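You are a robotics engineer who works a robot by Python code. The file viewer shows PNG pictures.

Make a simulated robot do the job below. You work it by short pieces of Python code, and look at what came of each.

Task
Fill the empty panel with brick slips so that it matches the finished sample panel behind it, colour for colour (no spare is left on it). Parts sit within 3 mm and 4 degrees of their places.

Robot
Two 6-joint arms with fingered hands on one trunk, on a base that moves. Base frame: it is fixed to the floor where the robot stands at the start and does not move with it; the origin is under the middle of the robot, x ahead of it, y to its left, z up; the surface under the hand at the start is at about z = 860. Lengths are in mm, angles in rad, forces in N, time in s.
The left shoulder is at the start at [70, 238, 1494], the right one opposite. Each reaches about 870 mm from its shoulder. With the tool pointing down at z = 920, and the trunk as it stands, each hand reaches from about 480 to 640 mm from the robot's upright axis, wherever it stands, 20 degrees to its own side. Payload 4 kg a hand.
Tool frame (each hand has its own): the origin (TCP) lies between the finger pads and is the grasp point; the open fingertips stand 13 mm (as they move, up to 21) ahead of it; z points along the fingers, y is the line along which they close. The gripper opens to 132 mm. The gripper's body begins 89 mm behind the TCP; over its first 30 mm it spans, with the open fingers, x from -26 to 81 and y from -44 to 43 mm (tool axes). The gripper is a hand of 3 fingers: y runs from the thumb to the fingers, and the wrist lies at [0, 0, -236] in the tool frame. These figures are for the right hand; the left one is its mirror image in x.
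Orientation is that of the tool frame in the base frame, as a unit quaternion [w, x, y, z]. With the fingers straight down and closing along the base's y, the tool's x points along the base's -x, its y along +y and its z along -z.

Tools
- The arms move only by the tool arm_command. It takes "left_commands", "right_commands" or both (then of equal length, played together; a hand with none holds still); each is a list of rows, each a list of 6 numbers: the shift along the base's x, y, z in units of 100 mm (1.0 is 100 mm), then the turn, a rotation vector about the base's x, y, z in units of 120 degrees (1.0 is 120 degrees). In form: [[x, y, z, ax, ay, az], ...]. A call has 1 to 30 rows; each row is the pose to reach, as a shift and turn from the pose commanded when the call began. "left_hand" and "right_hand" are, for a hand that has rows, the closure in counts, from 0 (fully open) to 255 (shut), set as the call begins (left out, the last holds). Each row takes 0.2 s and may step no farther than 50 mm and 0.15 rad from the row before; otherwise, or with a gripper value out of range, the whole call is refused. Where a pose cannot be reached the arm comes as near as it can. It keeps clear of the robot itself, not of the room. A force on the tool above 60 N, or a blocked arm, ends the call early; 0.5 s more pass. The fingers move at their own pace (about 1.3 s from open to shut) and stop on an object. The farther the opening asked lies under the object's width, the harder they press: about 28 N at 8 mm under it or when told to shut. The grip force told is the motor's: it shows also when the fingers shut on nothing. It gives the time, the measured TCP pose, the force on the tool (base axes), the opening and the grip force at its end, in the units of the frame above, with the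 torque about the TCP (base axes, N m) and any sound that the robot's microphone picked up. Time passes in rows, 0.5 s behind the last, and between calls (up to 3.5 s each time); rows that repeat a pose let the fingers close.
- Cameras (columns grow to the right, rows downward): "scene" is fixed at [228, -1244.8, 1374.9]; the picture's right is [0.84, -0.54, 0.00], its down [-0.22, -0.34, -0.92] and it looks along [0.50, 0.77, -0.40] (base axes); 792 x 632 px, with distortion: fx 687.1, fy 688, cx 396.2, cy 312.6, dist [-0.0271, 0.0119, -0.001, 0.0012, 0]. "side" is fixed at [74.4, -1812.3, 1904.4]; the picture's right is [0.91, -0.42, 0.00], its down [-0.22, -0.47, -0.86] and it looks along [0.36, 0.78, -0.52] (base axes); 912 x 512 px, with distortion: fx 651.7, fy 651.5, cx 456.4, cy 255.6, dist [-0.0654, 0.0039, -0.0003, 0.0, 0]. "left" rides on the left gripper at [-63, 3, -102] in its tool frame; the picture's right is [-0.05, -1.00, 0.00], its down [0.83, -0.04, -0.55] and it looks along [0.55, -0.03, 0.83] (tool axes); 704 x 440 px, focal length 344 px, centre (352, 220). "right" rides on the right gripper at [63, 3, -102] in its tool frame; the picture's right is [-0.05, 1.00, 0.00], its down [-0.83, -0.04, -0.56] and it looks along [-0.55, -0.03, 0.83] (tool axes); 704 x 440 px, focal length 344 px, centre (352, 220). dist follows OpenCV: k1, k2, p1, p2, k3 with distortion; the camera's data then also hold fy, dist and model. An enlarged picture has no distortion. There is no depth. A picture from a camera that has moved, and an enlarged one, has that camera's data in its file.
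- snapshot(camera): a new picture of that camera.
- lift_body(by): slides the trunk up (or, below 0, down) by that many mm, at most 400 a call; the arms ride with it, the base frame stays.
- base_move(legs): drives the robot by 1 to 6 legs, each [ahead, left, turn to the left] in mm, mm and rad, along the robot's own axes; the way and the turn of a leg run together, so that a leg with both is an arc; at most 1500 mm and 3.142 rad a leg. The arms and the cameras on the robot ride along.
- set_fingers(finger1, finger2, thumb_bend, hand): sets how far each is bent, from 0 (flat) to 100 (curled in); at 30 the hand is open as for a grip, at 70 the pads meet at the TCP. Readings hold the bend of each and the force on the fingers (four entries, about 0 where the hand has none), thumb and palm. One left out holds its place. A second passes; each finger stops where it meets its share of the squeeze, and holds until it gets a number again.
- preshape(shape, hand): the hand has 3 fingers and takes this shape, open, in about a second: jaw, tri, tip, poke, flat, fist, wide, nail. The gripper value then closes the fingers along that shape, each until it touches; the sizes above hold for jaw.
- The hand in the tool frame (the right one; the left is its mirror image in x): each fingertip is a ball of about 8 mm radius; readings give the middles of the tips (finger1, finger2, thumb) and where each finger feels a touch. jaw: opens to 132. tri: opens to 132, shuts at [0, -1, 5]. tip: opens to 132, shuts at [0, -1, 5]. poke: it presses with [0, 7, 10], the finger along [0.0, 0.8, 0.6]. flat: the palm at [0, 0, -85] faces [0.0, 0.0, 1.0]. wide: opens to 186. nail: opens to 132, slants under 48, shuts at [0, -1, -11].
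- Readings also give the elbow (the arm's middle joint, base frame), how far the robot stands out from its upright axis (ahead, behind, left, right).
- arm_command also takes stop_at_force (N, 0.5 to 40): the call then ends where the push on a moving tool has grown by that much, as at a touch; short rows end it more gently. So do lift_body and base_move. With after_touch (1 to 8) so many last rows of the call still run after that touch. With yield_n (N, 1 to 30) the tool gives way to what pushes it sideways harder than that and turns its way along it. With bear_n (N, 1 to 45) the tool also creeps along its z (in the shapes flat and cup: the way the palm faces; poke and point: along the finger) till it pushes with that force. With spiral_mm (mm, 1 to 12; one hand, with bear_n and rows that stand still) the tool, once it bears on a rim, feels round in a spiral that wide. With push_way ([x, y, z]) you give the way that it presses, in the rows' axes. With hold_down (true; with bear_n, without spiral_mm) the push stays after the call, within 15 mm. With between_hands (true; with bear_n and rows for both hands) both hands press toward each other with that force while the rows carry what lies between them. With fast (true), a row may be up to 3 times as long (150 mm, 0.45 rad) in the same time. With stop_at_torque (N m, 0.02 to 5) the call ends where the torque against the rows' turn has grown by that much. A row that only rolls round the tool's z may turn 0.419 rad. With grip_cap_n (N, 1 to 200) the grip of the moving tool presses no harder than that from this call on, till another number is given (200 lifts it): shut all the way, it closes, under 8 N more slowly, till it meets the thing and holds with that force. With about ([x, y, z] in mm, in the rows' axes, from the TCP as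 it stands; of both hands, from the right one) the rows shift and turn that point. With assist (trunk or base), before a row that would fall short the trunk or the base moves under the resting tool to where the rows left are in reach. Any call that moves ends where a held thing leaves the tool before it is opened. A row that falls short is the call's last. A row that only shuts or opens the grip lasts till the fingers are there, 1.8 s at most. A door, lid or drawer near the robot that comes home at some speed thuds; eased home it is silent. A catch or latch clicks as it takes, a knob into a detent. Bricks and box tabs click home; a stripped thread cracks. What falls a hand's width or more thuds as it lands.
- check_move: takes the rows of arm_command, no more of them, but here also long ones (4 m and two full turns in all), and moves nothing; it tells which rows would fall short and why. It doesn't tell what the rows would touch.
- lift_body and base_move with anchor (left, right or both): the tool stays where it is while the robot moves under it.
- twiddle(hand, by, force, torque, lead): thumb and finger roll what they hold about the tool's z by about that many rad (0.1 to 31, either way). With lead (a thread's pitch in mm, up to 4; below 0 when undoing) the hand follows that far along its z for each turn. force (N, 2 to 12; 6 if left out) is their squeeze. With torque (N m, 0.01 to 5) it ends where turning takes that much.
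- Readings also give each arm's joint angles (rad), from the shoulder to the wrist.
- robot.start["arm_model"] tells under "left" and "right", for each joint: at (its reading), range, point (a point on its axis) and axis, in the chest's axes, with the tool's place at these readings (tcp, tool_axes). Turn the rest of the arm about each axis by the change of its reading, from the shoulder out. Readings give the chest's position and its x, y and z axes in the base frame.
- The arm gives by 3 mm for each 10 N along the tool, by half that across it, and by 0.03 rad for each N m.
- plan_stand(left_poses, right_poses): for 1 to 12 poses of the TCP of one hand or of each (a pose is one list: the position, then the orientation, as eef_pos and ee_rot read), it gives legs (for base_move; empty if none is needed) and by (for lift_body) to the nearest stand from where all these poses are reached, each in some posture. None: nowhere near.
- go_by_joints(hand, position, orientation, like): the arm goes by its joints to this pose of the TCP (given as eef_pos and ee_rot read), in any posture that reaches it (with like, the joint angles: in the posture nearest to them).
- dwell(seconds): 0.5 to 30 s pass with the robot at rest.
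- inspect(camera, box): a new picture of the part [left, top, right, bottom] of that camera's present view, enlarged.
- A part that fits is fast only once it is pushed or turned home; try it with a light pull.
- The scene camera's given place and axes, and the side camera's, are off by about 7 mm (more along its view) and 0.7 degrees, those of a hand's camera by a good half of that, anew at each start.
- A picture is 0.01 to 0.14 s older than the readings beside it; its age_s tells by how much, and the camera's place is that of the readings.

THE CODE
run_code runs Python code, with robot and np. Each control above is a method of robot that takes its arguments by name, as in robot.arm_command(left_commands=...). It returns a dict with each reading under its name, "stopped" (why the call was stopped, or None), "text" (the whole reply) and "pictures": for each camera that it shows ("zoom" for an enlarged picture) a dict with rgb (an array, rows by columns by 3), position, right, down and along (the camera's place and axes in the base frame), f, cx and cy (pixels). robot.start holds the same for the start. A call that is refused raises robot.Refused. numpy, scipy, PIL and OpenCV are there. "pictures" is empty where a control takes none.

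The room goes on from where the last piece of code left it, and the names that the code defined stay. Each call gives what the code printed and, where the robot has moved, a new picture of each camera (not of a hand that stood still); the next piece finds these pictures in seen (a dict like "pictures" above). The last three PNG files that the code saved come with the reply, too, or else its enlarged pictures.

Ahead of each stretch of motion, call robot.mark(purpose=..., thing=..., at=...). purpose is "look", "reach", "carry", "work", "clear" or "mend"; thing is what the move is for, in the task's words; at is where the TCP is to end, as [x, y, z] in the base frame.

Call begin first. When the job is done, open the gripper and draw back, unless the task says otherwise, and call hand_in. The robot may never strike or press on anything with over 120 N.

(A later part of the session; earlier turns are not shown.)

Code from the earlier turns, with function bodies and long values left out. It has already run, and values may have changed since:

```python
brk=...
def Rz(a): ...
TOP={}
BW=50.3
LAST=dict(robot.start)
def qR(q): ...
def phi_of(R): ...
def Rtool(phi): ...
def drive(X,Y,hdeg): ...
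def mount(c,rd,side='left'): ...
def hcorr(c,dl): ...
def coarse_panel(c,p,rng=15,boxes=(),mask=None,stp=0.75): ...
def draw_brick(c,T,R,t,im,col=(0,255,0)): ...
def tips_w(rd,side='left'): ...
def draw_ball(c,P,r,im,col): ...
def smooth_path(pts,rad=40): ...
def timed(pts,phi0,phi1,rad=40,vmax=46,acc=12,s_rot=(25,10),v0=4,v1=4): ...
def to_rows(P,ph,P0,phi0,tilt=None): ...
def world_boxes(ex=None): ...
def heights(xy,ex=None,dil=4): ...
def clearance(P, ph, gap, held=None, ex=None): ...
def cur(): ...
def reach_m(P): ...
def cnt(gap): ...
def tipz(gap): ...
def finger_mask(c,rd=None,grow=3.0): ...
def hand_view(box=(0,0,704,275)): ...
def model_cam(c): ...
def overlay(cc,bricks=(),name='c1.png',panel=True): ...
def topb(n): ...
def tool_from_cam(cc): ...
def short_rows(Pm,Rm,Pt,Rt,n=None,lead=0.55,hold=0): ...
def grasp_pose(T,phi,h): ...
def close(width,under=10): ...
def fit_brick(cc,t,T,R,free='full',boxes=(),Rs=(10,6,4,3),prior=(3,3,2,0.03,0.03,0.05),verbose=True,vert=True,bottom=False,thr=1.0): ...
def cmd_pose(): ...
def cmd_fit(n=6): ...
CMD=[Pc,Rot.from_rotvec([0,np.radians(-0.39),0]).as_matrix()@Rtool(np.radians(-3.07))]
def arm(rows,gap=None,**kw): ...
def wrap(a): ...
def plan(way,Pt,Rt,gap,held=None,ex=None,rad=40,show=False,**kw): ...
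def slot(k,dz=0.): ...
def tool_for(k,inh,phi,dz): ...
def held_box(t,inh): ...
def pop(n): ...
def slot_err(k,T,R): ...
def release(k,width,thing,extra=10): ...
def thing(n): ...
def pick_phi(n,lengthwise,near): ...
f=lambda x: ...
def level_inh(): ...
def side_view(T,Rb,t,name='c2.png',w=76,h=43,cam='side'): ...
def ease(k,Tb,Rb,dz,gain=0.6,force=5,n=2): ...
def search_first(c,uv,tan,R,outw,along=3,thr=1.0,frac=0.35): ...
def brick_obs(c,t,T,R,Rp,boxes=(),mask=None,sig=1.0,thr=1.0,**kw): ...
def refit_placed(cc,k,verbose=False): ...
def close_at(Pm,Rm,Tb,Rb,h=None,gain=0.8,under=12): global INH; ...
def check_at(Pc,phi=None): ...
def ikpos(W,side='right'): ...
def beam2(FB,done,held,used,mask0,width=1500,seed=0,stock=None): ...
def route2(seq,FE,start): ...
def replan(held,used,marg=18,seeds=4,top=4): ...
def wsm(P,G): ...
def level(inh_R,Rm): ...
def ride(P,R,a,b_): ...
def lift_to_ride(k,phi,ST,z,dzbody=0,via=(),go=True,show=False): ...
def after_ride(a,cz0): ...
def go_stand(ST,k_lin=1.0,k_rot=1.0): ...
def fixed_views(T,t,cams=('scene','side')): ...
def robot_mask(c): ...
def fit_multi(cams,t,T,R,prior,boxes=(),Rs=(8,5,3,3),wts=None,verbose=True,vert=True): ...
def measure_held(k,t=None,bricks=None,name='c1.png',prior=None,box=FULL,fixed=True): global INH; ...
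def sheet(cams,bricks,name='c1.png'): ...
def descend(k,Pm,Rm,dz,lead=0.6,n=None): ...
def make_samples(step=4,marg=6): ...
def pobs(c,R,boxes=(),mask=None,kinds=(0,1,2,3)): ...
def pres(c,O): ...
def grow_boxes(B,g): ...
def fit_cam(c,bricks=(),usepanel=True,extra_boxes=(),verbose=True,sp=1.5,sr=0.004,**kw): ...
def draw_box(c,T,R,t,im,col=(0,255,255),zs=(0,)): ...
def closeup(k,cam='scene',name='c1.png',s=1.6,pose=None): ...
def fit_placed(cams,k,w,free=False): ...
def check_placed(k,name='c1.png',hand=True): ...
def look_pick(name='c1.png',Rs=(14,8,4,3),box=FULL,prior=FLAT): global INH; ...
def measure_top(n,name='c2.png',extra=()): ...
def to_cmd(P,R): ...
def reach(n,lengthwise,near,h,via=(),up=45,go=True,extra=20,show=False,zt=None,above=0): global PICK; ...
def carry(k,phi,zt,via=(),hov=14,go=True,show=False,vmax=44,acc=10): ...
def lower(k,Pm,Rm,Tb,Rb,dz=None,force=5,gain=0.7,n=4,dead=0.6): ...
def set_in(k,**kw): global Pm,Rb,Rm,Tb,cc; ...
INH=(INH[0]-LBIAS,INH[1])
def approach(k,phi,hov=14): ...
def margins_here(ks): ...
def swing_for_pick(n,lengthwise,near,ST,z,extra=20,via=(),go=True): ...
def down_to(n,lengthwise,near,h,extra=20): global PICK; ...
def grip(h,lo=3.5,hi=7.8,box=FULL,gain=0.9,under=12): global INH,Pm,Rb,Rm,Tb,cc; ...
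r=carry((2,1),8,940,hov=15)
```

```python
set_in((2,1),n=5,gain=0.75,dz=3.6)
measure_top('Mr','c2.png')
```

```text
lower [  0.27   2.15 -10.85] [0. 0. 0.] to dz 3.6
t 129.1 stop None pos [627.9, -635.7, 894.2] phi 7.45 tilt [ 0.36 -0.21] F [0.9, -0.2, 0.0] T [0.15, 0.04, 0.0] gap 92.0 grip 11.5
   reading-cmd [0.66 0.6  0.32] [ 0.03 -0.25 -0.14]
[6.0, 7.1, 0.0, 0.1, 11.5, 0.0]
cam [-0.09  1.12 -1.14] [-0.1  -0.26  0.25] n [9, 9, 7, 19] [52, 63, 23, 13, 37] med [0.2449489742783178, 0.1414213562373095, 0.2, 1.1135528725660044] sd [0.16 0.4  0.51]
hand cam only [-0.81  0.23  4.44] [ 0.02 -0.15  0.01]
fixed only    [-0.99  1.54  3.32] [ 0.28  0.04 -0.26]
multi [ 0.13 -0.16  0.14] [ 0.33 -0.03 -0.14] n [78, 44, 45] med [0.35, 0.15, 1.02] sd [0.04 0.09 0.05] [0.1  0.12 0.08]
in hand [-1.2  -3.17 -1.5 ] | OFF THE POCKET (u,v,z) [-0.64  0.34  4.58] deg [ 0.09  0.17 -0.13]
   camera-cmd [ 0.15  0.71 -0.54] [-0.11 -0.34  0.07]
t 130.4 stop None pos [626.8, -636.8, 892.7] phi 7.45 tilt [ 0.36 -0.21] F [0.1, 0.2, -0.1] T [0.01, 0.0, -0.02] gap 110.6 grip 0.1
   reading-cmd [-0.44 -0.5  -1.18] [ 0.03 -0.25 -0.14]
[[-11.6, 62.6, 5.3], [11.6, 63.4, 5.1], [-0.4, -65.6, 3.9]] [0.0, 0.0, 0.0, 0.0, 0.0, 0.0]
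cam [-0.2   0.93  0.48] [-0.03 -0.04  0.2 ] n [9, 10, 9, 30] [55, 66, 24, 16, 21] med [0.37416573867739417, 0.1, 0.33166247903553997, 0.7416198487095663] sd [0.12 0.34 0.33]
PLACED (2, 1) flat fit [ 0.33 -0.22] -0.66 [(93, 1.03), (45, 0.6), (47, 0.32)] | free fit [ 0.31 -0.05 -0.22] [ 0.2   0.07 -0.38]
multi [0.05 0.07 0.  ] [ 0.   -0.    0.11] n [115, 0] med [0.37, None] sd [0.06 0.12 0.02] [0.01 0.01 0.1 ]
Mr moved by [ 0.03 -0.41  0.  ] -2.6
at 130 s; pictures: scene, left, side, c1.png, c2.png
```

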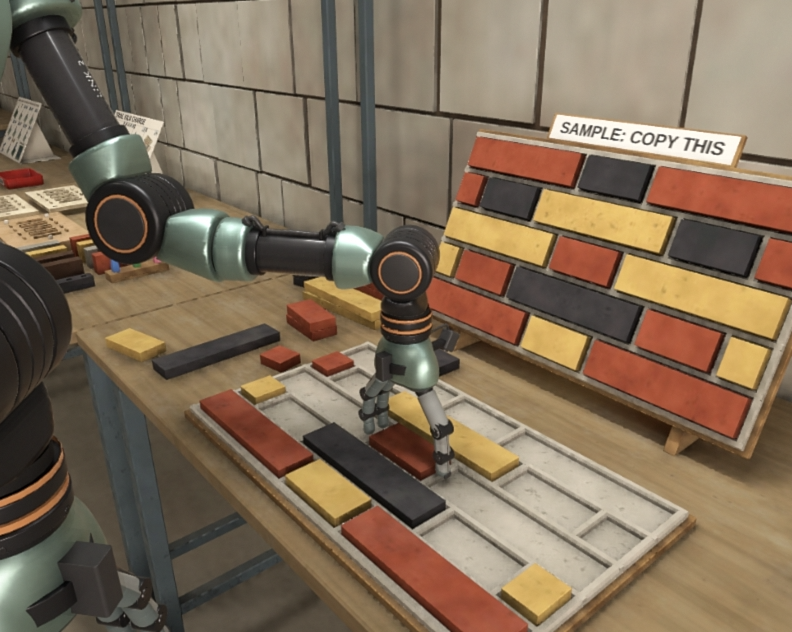

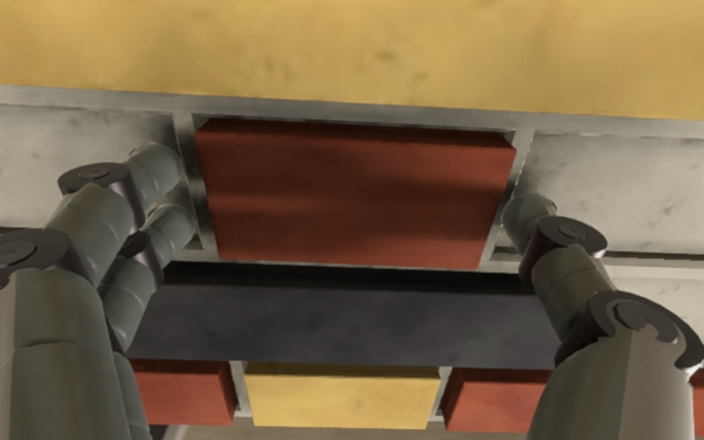

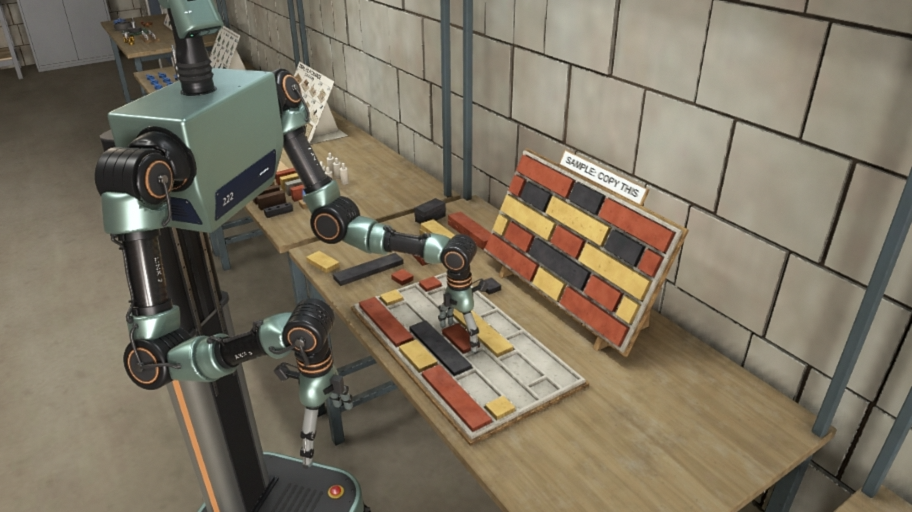

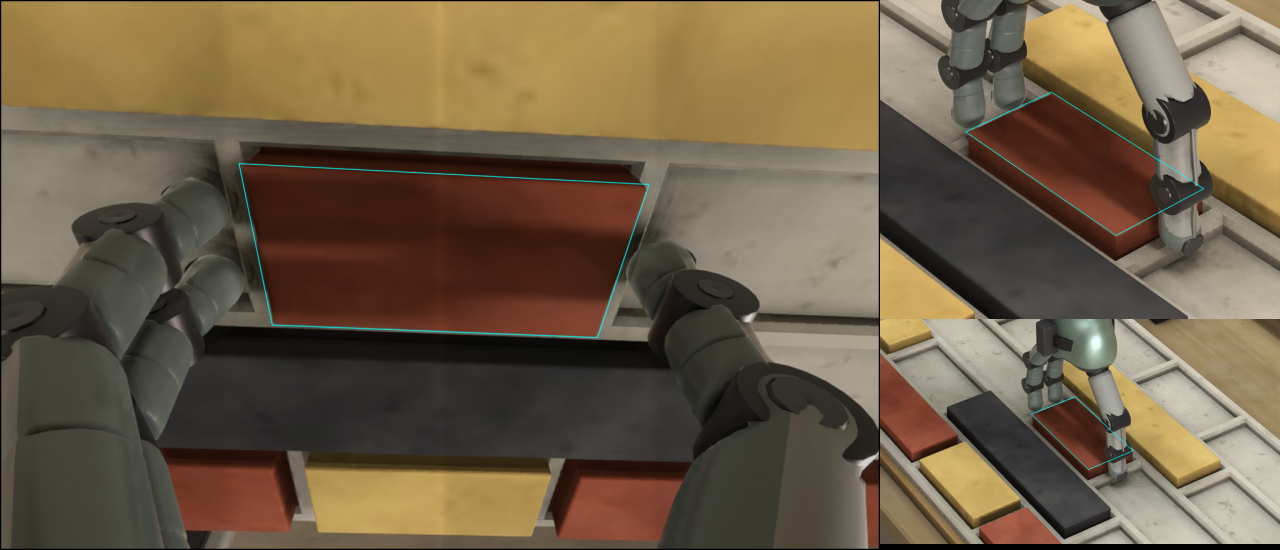

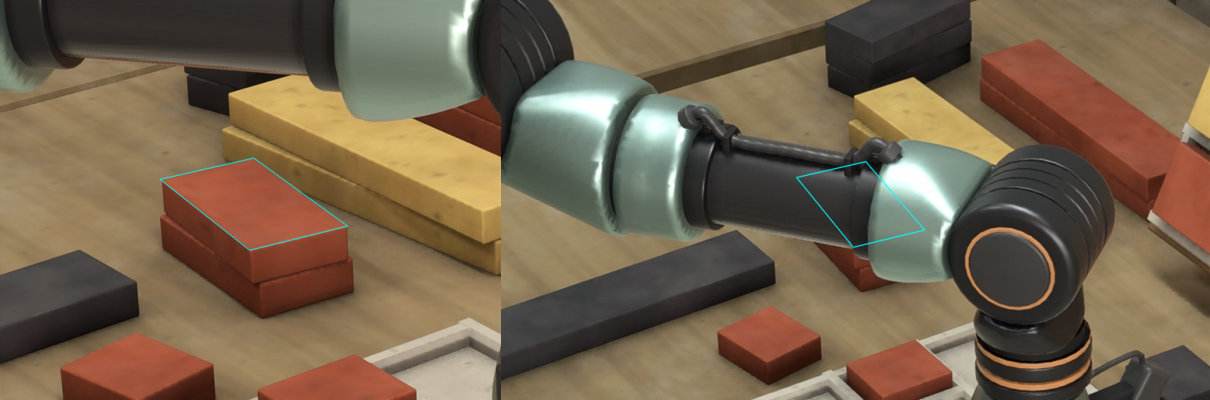

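```python
def reach_narrow(n,lengthwise,near,h,zt,extra=20,stop=38,via=()):
    """as reach, when the fingers must close in: they do so only in the last stretch"""
    t=brk[n]['t']; Pt,Rt=grasp_pose(TOP[n],pick_phi(n,lengthwise,near),h); Pf=to_cmd(Pt,Rt); Pt=Pf+[0,0,stop]; zt=max(zt,Pt[2])
    way=[np.r_[CMD[0][:2],zt]]+[np.array(v,float) for v in via]
    rows,ok=plan(way,Pt,Rt,LAST['left_finger_gap'],rad=[((zt-CMD[0][2])*0.66,100)]+[150]*len(via),v0=5,v1=4,s_rot=(22,0))
    if not ok: return None
    robot.mark(purpose='reach',thing=thing(n),at=[float(v) for v in Pf]); r=arm(rows)
    return down_to(n,lengthwise,near,h,extra) if r['stopped'] is None else None
r=reach_narrow('Ly',False,-80,5.0,942,stop=42)
if r: cc,Pm,Rm,Tb,Rb=look_pick()
```

```text
17 rows; clear [12, 19, 31, 37, 39, 38, 38, 48, 48, 37, 37, 30, 29, 29, 29, 29, 29] reach min 0.06 r max 578.0 | every row is in reach
t 135.0 stop None pos [800.6, -156.9, 938.3] phi -81.08 tilt [-0.22 -0.26] F [-0.3, 0.1, 0.7] T [0.02, 0.0, 0.01] gap 110.7 grip 0.1
   reading-cmd [-0.51  0.44 -0.09] [-0.26  0.22  0.15]
down [  0.   0. -42.]
clear [63. 55. 45. 34. 27. 24.]
t 136.5 stop None pos [802.3, -156.2, 896.4] phi -80.99 tilt [-0.22 -0.26] F [0.0, 0.1, 0.1] T [-0.02, 0.01, -0.01] gap 71.4 grip 0.1
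   reading-cmd [1.19 1.14 0.01] [-0.26  0.22  0.23]
slip vs model [-1.7   0.48 -0.32] n 126 | in tool [ 0.03 -1.72  0.46] yaw -0.02 depth of the pinch 3.8
at 137 s; pictures: scene, left, side, c1.png
```

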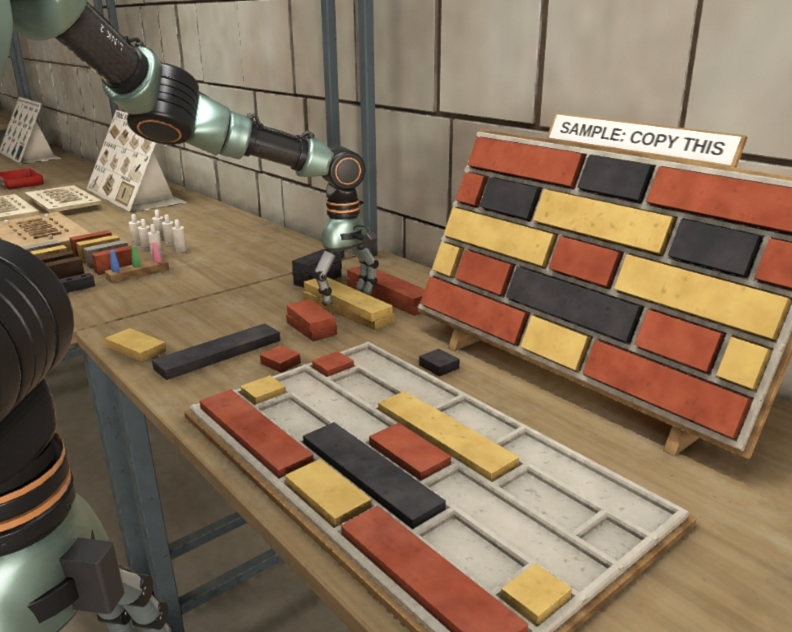

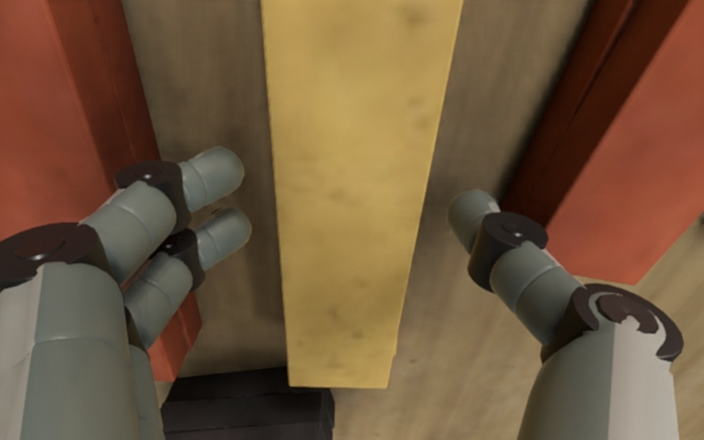

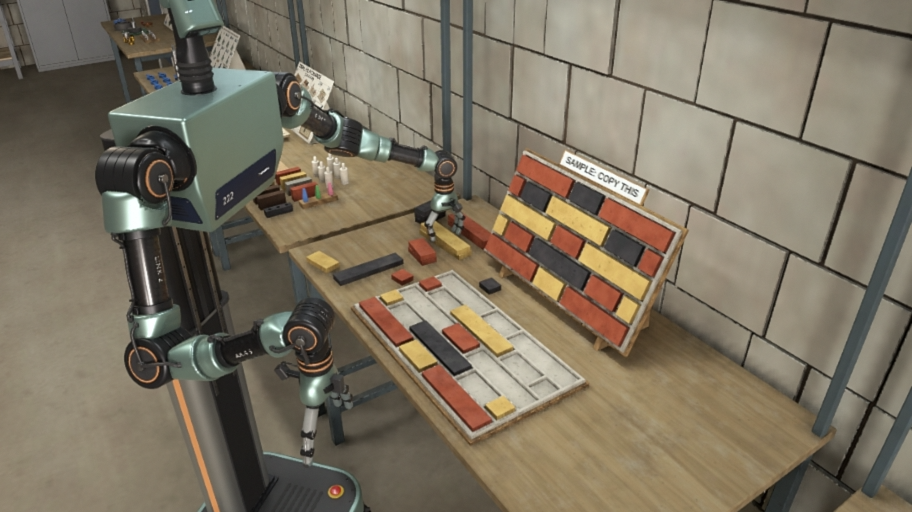

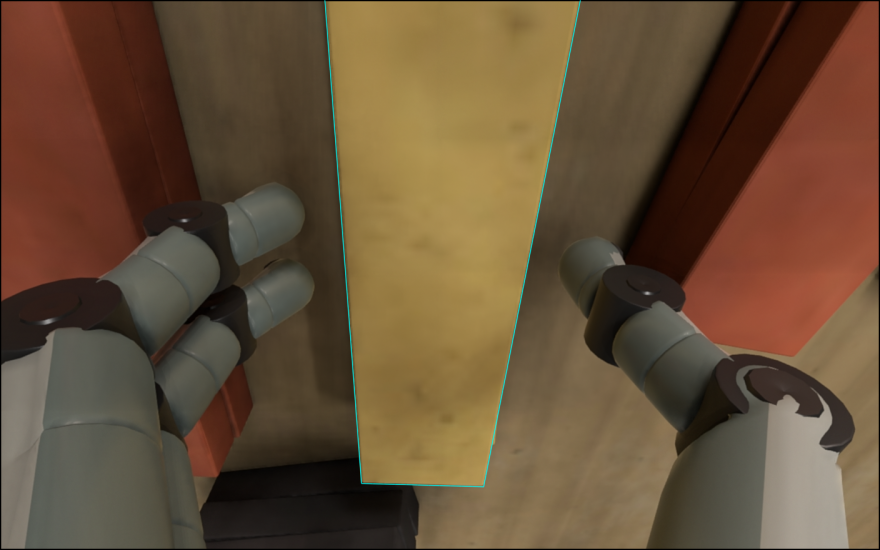

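```python
grip(5.4)
r=carry((2,0),-82,935,hov=15)
if r: cc,Pm,Rm,Tb,Rb=measure_held((2,0))
```

```text
t 137.1 stop None pos [799.7, -158.2, 896.4] phi -80.99 tilt [-0.15 -0.17] F [0.2, 0.3, -0.2] T [0.0, 0.01, -0.02] gap 71.3 grip 0.1
   reading-cmd [-0.19  0.62  1.56] [-0.17  0.15  0.23]
t 139.0 stop None pos [798.8, -156.6, 895.1] phi -80.99 tilt [-0.22 -0.26] F [-0.1, -0.8, -0.4] T [0.0, -0.01, -0.02] gap 45.2 grip 25.2
   reading-cmd [-1.09  2.22  0.26] [-0.26  0.22  0.23]
[[-13.2, 30.3, 4.7], [12.7, 30.2, 5.2], [-0.8, -30.9, 3.1]] [11.7, 11.9, 0.1, 0.0, 23.6, 0.0]
slip vs model [-5.3   1.44  0.4 ] n 108 | in tool [ 1.49 -0.66 -2.37] yaw 0.02 depth of the pinch 6.7
to [ 604.26 -472.52  903.63] phi -82.2 tilt [-0.3  -0.12]
15 rows; clear [7, 22, 32, 38, 22, 22, 22, 22, 29, 29, 28, 24, 27, 15, 8] reach min 0.28 r max 595.0 | every row is in reach
t 143.1 stop None pos [604.6, -472.4, 904.0] phi -81.97 tilt [-0.31 -0.18] F [-0.6, -0.3, -3.1] T [0.0, 0.0, 0.0] gap 45.2 grip 24.2
   reading-cmd [0.34 0.12 0.37] [-0.06  0.01  0.27]
[11.0, 11.7, 0.0, 0.0, 22.5, 0.1]
cam [ 0.1   2.21 -0.7 ] [-0.35 -0.03  0.02] n [24, 25, 39, 39] [32, 3, 16, 23] med [0.31622776601683794, 0.2449489742783178, 0.34641016151377546, 0.4] sd [0.34 0.17 0.06]
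hand cam only [-1.25 -0.82 15.72] [-0.35 -0.37  0.17]
fixed only    [-0.75  0.11 15.02] [-0.16 -0.09  0.2 ]
multi [ 0.27 -1.68  0.31] [ 0.3  -0.14  0.01] n [91, 119, 121] med [0.53, 0.39, 0.28] sd [0.04 0.11 0.06] [0.03 0.13 0.03]
in hand [-1.02 -0.64 -2.33] | OFF THE POCKET (u,v,z) [ 0.45 -0.78 16.03] deg [-0.17 -0.1   0.17]
   camera-cmd [1.53 1.03 0.35] [-0.24  0.03  0.19]
at 143 s; pictures: scene, left, side, c2.png, c1.png
```

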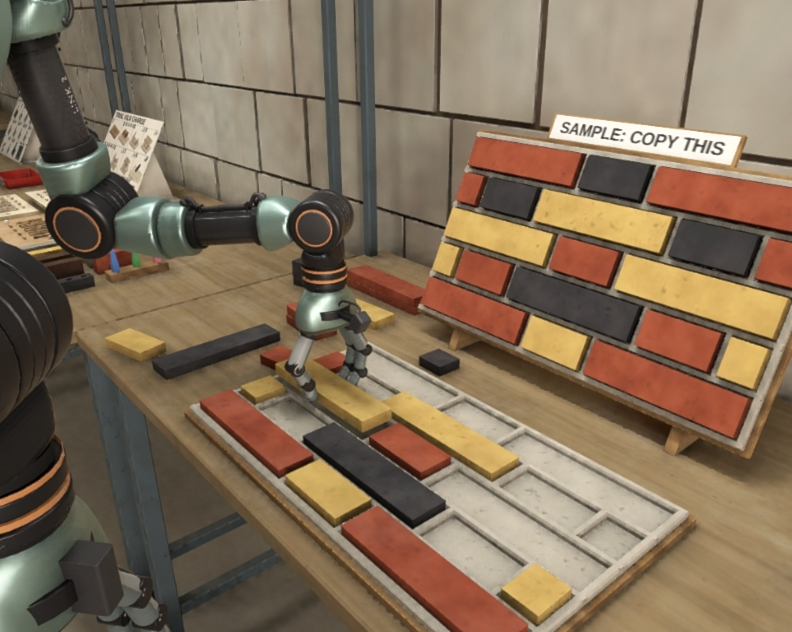

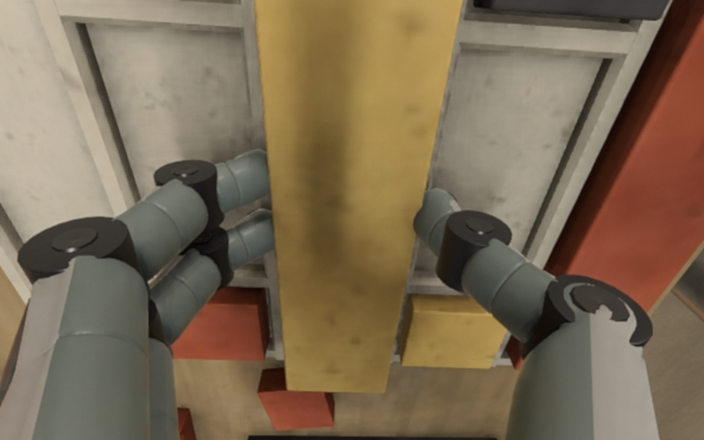

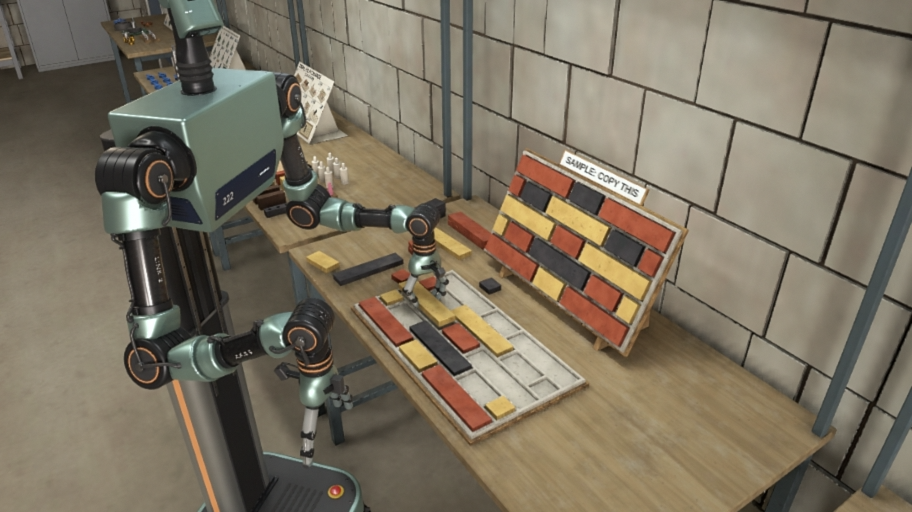

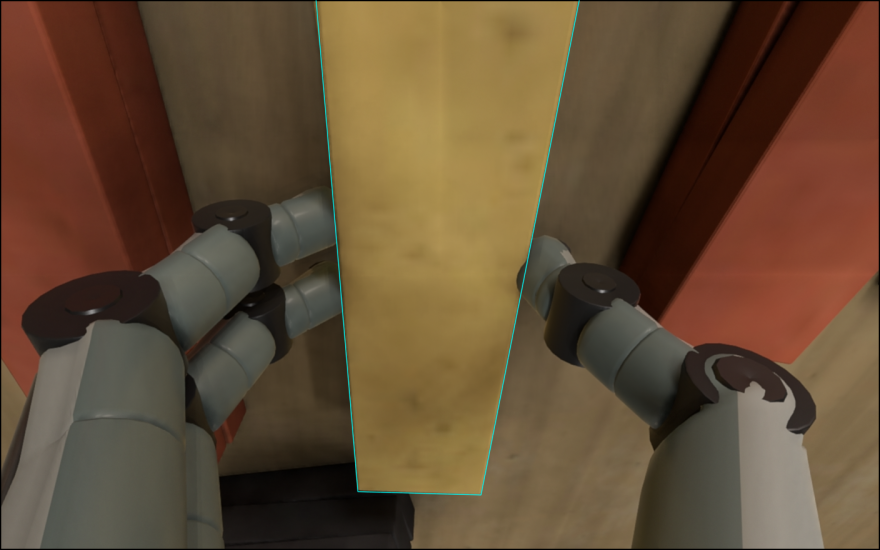

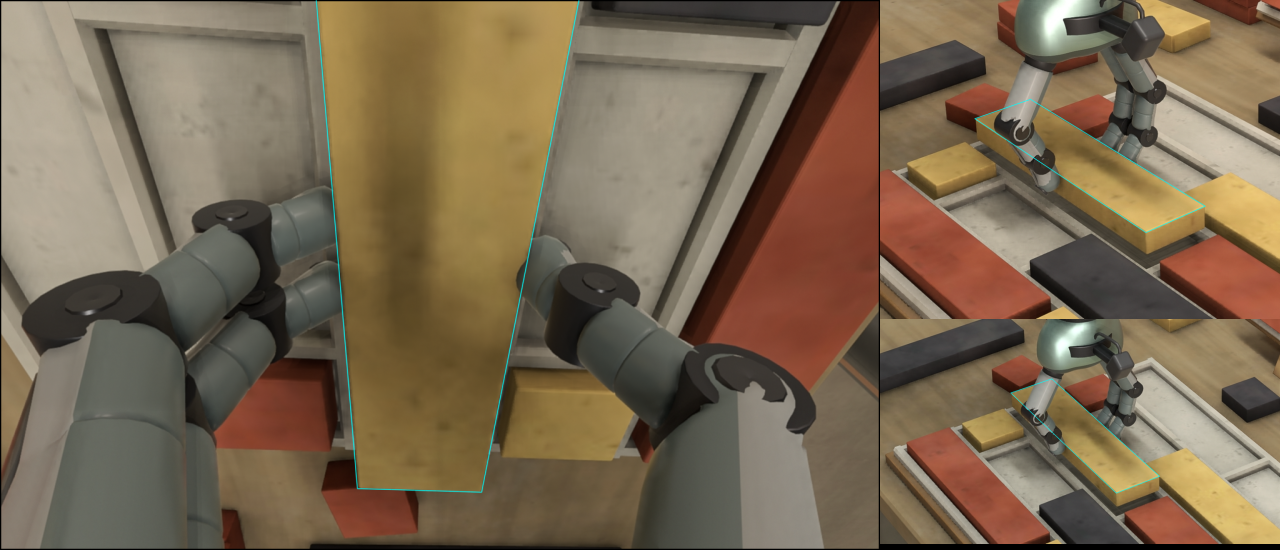

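```python
set_in((2,0),n=5,gain=0.6,dz=4.0)
```

```text
lower [  0.43   0.33 -12.03] [0. 0. 0.] to dz 4.0
t 144.9 stop stopped in row 5 (left hand): the force on the tool changed by as much as was asked; the commanded pose now lies on the row's line, as far along as the tool got pos [605.5, -471.5, 895.2] phi -81.89 tilt [-0.15 -0.17] F [0.1, 0.4, -2.7] T [0.03, -0.03, 0.0] gap 45.0 grip 24.0
t: 144.9
left_eef_pos: [605.5, -471.5, 895.2]
left_ee_rot: [0.0, 0.655, 0.755, -0.002]
left_force: [0.1, 0.4, -2.7]
left_torque: [0.03, -0.03, 0.0]
left_finger_gap: 45.0
left_grasp_force: 24.0
left_shape: jaw
left_bend: [57.0, 57.0, 56.0]
left_finger forces: [11.7, 12.3, 0.0, 0.1, 22.9, 0.0]
left_fingertips: [[-13.2, 30.3, 4.7], [12.7, 30.2, 5.2], [-0.3, -31.4, 3.6]]
left_touch: [[-11.2, 24.9, 4.8
   reading-cmd [0.85 0.61 1.67] [-0.05 -0.15  0.36]
[11.7, 12.3, 0.0, 0.1, 22.9, 0.0]
cam [-0.52  2.79 -1.21] [-0.25 -0.25 -0.1 ] n [23, 27, 35, 41] [33, 15, 24] med [0.2645751311064591, 0.2449489742783178, 0.5099019513592785, 0.2645751311064591] sd [0.33 0.15 0.06]
hand cam only [-3.93 -0.44  4.47] [ 0.27 -0.82  0.2 ]
fixed only    [-0.87  0.7   4.64] [-0.01 -0.24  0.18]
multi [ 0.86 -3.86  1.1 ] [ 0.49  0.39 -0.05] n [76, 103, 105] med [0.53, 0.29, 0.29] sd [0.04 0.13 0.06] [0.04 0.13 0.04]
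in hand [-1.35 -0.64 -2.75] | OFF THE POCKET (u,v,z) [ 0.02 -0.1   5.56] deg [-0.04 -0.29  0.15]
   camera-cmd [ 1.73  1.47 -0.43] [-0.15 -0.32  0.11]
NOT RELEASED
at 145 s; pictures: scene, left, side, c1.png
```

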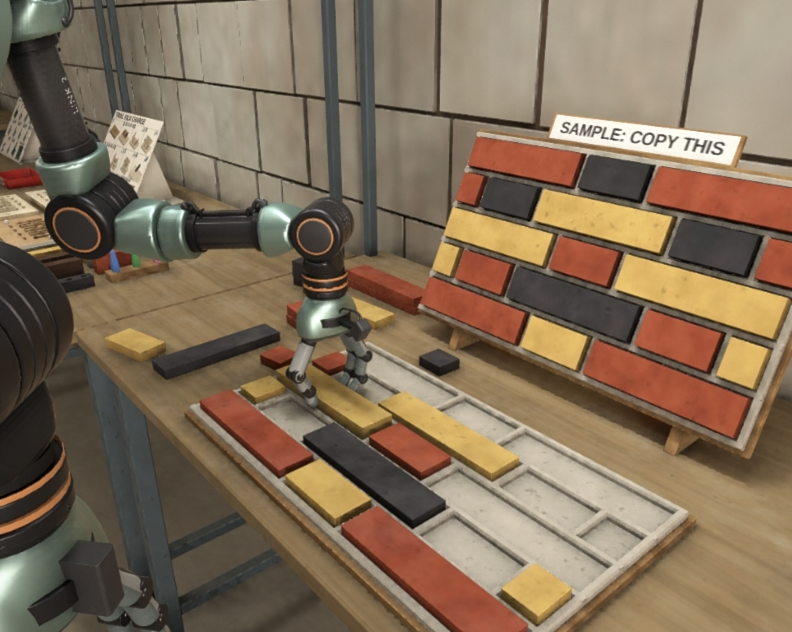

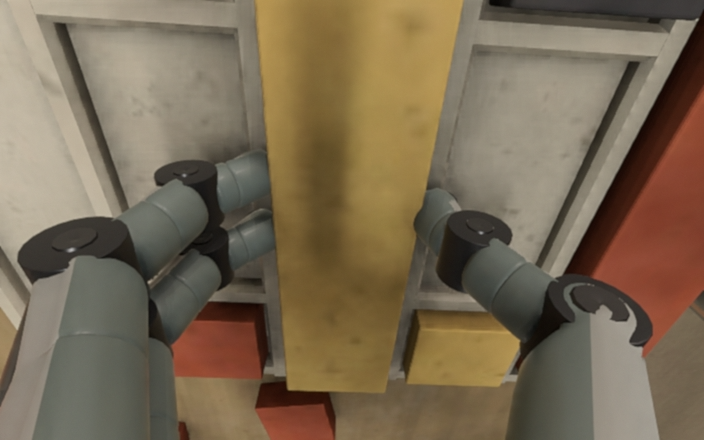

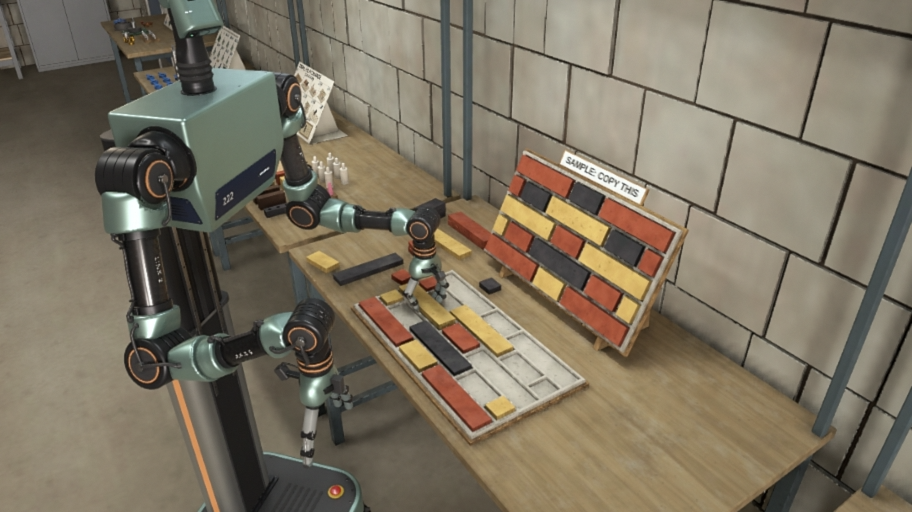

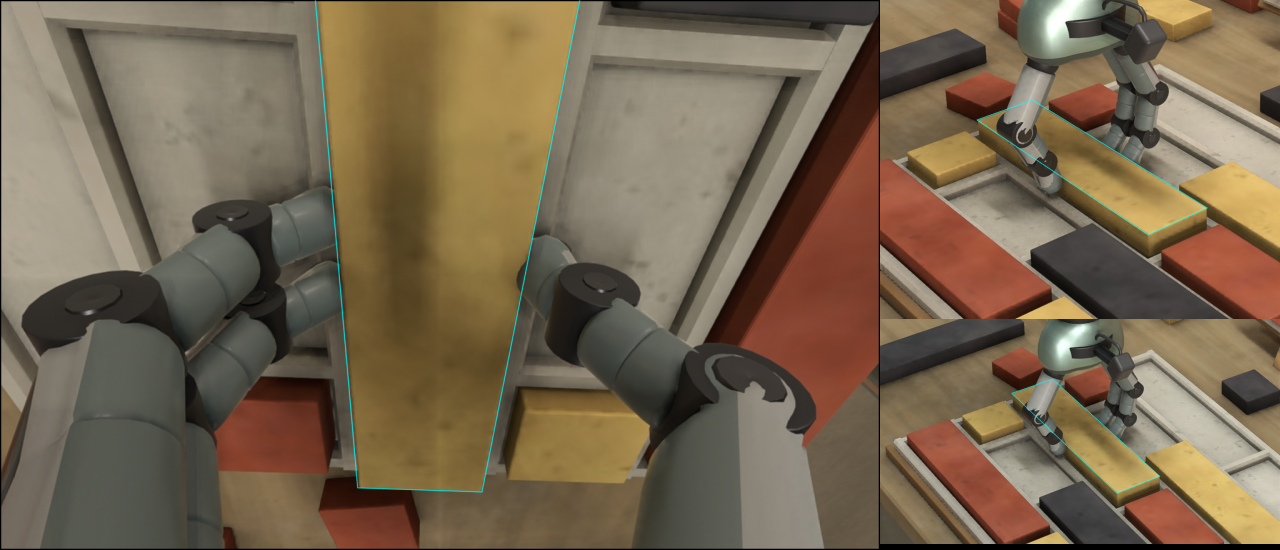

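```python
r=release((2,0),BW,thing('Ly')); cams=check_placed((2,0)); print([l for l in r['text'].split('\n') if 'touch' in l])
```

```text
t 146.0 stop None pos [605.5, -471.1, 895.5] phi -81.97 tilt [-0.15 -0.17] F [-0.1, 0.1, 0.6] T [-0.02, -0.02, -0.01] gap 59.5 grip 0.0
   reading-cmd [0.85 1.01 1.97] [-0.05 -0.15  0.27]
[[-12.0, 36.9, 4.9], [12.1, 37.2, 5.5], [0.4, -39.1, 3.3]] [0.0, 0.2, 0.1, 0.0, 0.0, 0.0]
cam [ 0.05  0.57 -1.4 ] [ 0.07 -0.14 -0.09] n [34, 29, 23, 45] [33, 17, 12, 24] med [0.17320508075688773, 0.1414213562373095, 0.1, 0.36055512754639896] sd [0.23 0.1  0.05]
PLACED (2, 0) flat fit [-0.57 -0.8 ] 0.11 [(137, 0.54), (102, 0.24), (95, 0.16)] | free fit [-0.39 -0.94 -0.  ] [0.69 0.1  0.12]
[]
at 146 s; pictures: scene, left, side, c1.png
```

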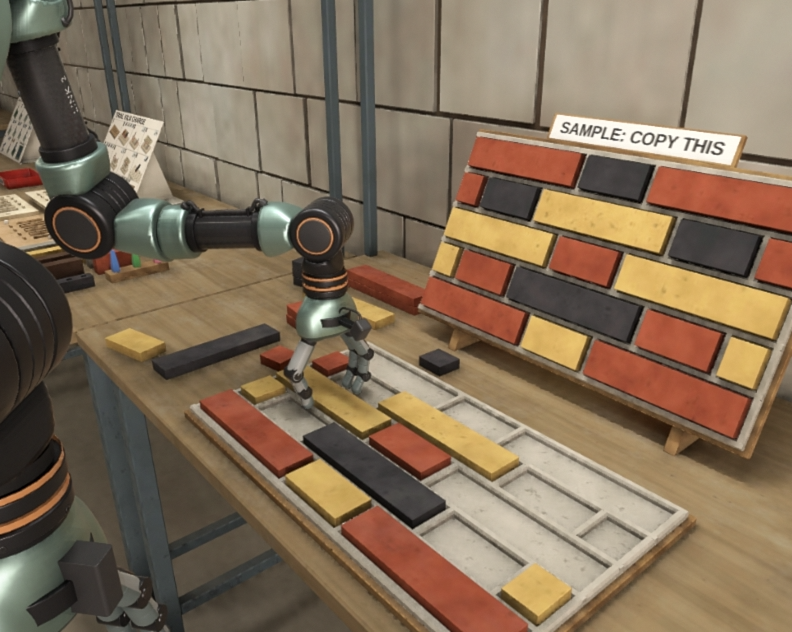

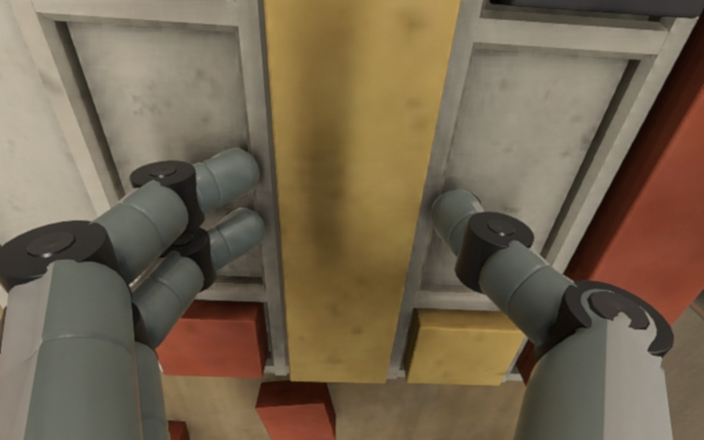

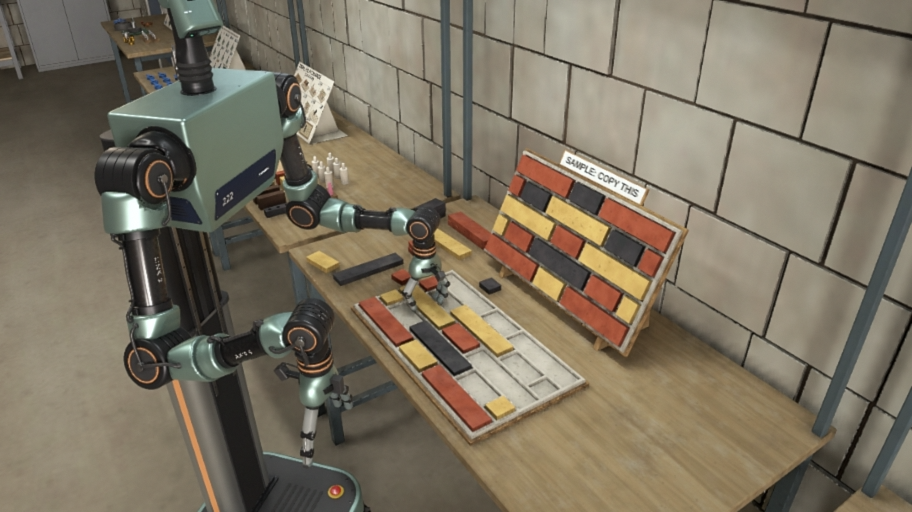

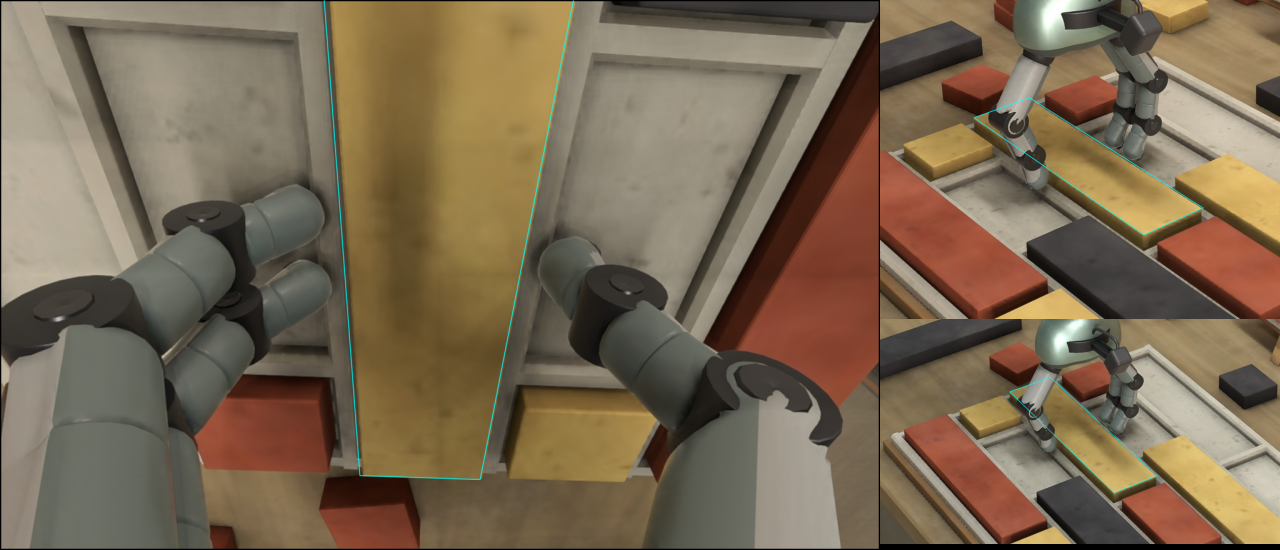

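```python
r=reach('Mr',False,-85,3.4,zt=932)
if r: cc,Pm,Rm,Tb,Rb=look_pick(box=(0,0,704,400))
```

```text
to [ 706.15 -196.74  897.98] phi -90.2
12 rows; clear [11, 26, 24, 29, 29, 39, 40, 21, 17, 46, 33, 25] reach min 0.17 r max 515.0 | every row is in reach
t 149.0 stop None pos [708.2, -197.4, 896.7] phi -90.0 tilt [-0.16 -0.32] F [-0.7, 0.3, -1.1] T [0.02, 0.03, -0.02] gap 69.0 grip 0.1
   reading-cmd [ 2.05 -0.66 -1.28] [-0.32  0.16  0.23]
slip vs model [-1.45 -0.58  0.42] n 106 | in tool [ 0.1  -2.65 -0.4 ] yaw 0.23 depth of the pinch 4.7
at 149 s; pictures: scene, left, side, c1.png
```

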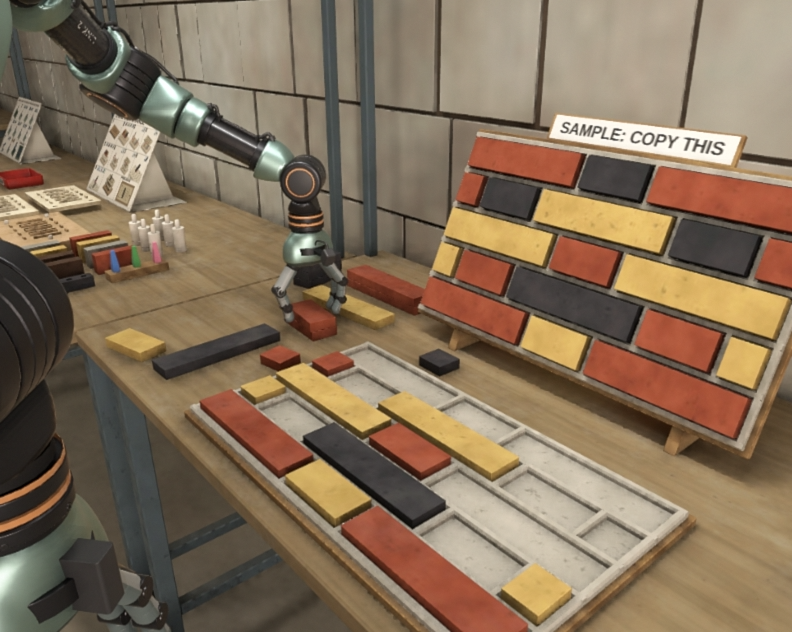

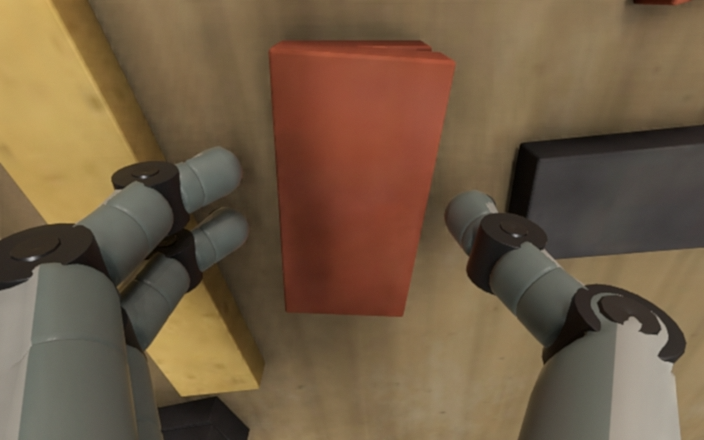

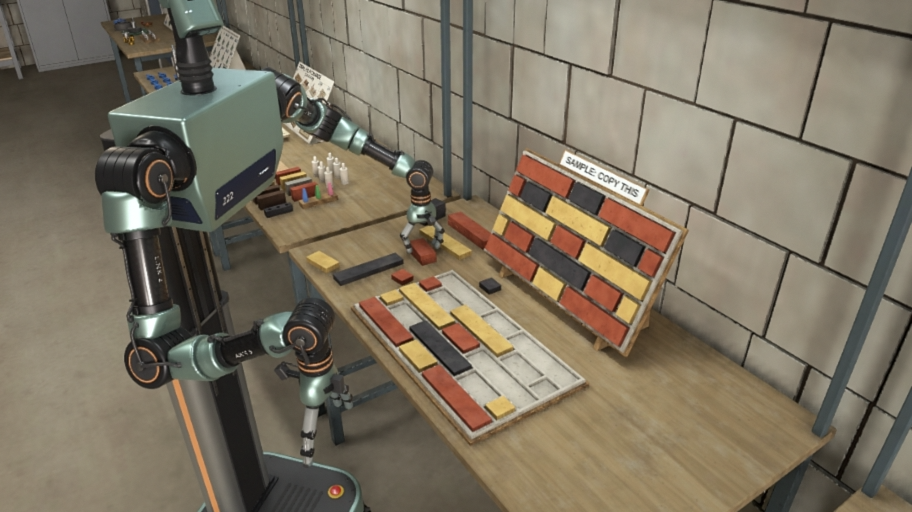

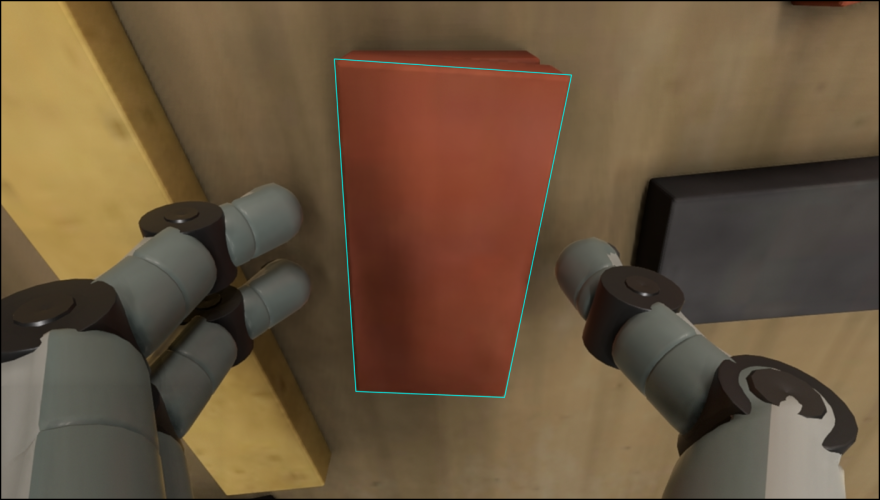

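```python
grip(3.6,lo=2.5,hi=5.6,box=(0,0,704,400))
hov=8+(5.2-INH[0][2])+4.0; print('hover',hov)
r=carry((1,1),-82,930,hov=hov)
if r: cc,Pm,Rm,Tb,Rb=measure_held((1,1))
```

```text
close, shift [-2.11  0.09  0.99] 0.0
t 150.8 stop None pos [705.5, -197.5, 897.7] phi -90.0 tilt [-0.16 -0.32] F [0.2, -0.3, -0.3] T [0.03, -0.02, 0.01] gap 45.5 grip 25.2
   reading-cmd [ 1.46 -0.86 -1.27] [-0.32  0.16  0.23]
[[-12.3, 30.6, 4.3], [11.3, 31.0, 4.2], [-0.1, -29.9, 2.9]] [12.4, 12.5, 0.0, 0.0, 24.9, 0.0]
slip vs model [-1.36 -1.22  1.34] n 86 | in tool [ 0.07 -0.01 -0.14] yaw 0.34 depth of the pinch 4.4
hover 17.336457445998533
to [ 541.89 -480.87  908.2 ] phi -81.9 tilt [-0.08 -0.32]
14 rows; clear [8, 20, 27, 31, 33, 32, 22, 22, 22, 21, 19, 21, 12, 6] reach min 0.16 r max 509.0 | every row is in reach
t 154.8 stop None pos [543.1, -481.5, 909.0] phi -81.65 tilt [ 0.11 -0.4 ] F [-0.3, -1.0, -1.9] T [-0.01, 0.0, 0.01] gap 45.5 grip 25.1
   reading-cmd [ 1.21 -0.63  0.8 ] [-0.08 -0.19  0.28]
[11.6, 11.7, 0.0, 0.0, 23.2, 0.0]
cam [ 1.54 -1.63 -1.13] [-0.02 -0.1  -0.01] n [0, 2, 3, 32] [26, 4, 50, 41] med [None, 0.1, 0.31622776601683794, 0.282842712474619] sd [0.28 0.17 0.14]
hand cam only [ 1.43 -1.08 16.77] [-0.07  0.26  0.13]
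fixed only    [ 0.36 -0.23 16.36] [-0.24  0.21  0.07]
multi [ 0.1  -0.06  0.35] [-0.12  0.02 -0.06] n [86, 75, 68] med [0.48, 0.25, 0.22] sd [0.05 0.06 0.06] [0.05 0.16 0.06]
in hand [0.09 0.01 0.01] | OFF THE POCKET (u,v,z) [ 1.5  -0.99 17.12] deg [-0.11  0.14  0.07]
   camera-cmd [ 1.64 -1.25 -0.78] [-0.01 -0.13  0.12]
at 155 s; pictures: scene, left, side, c2.png, c1.png
```

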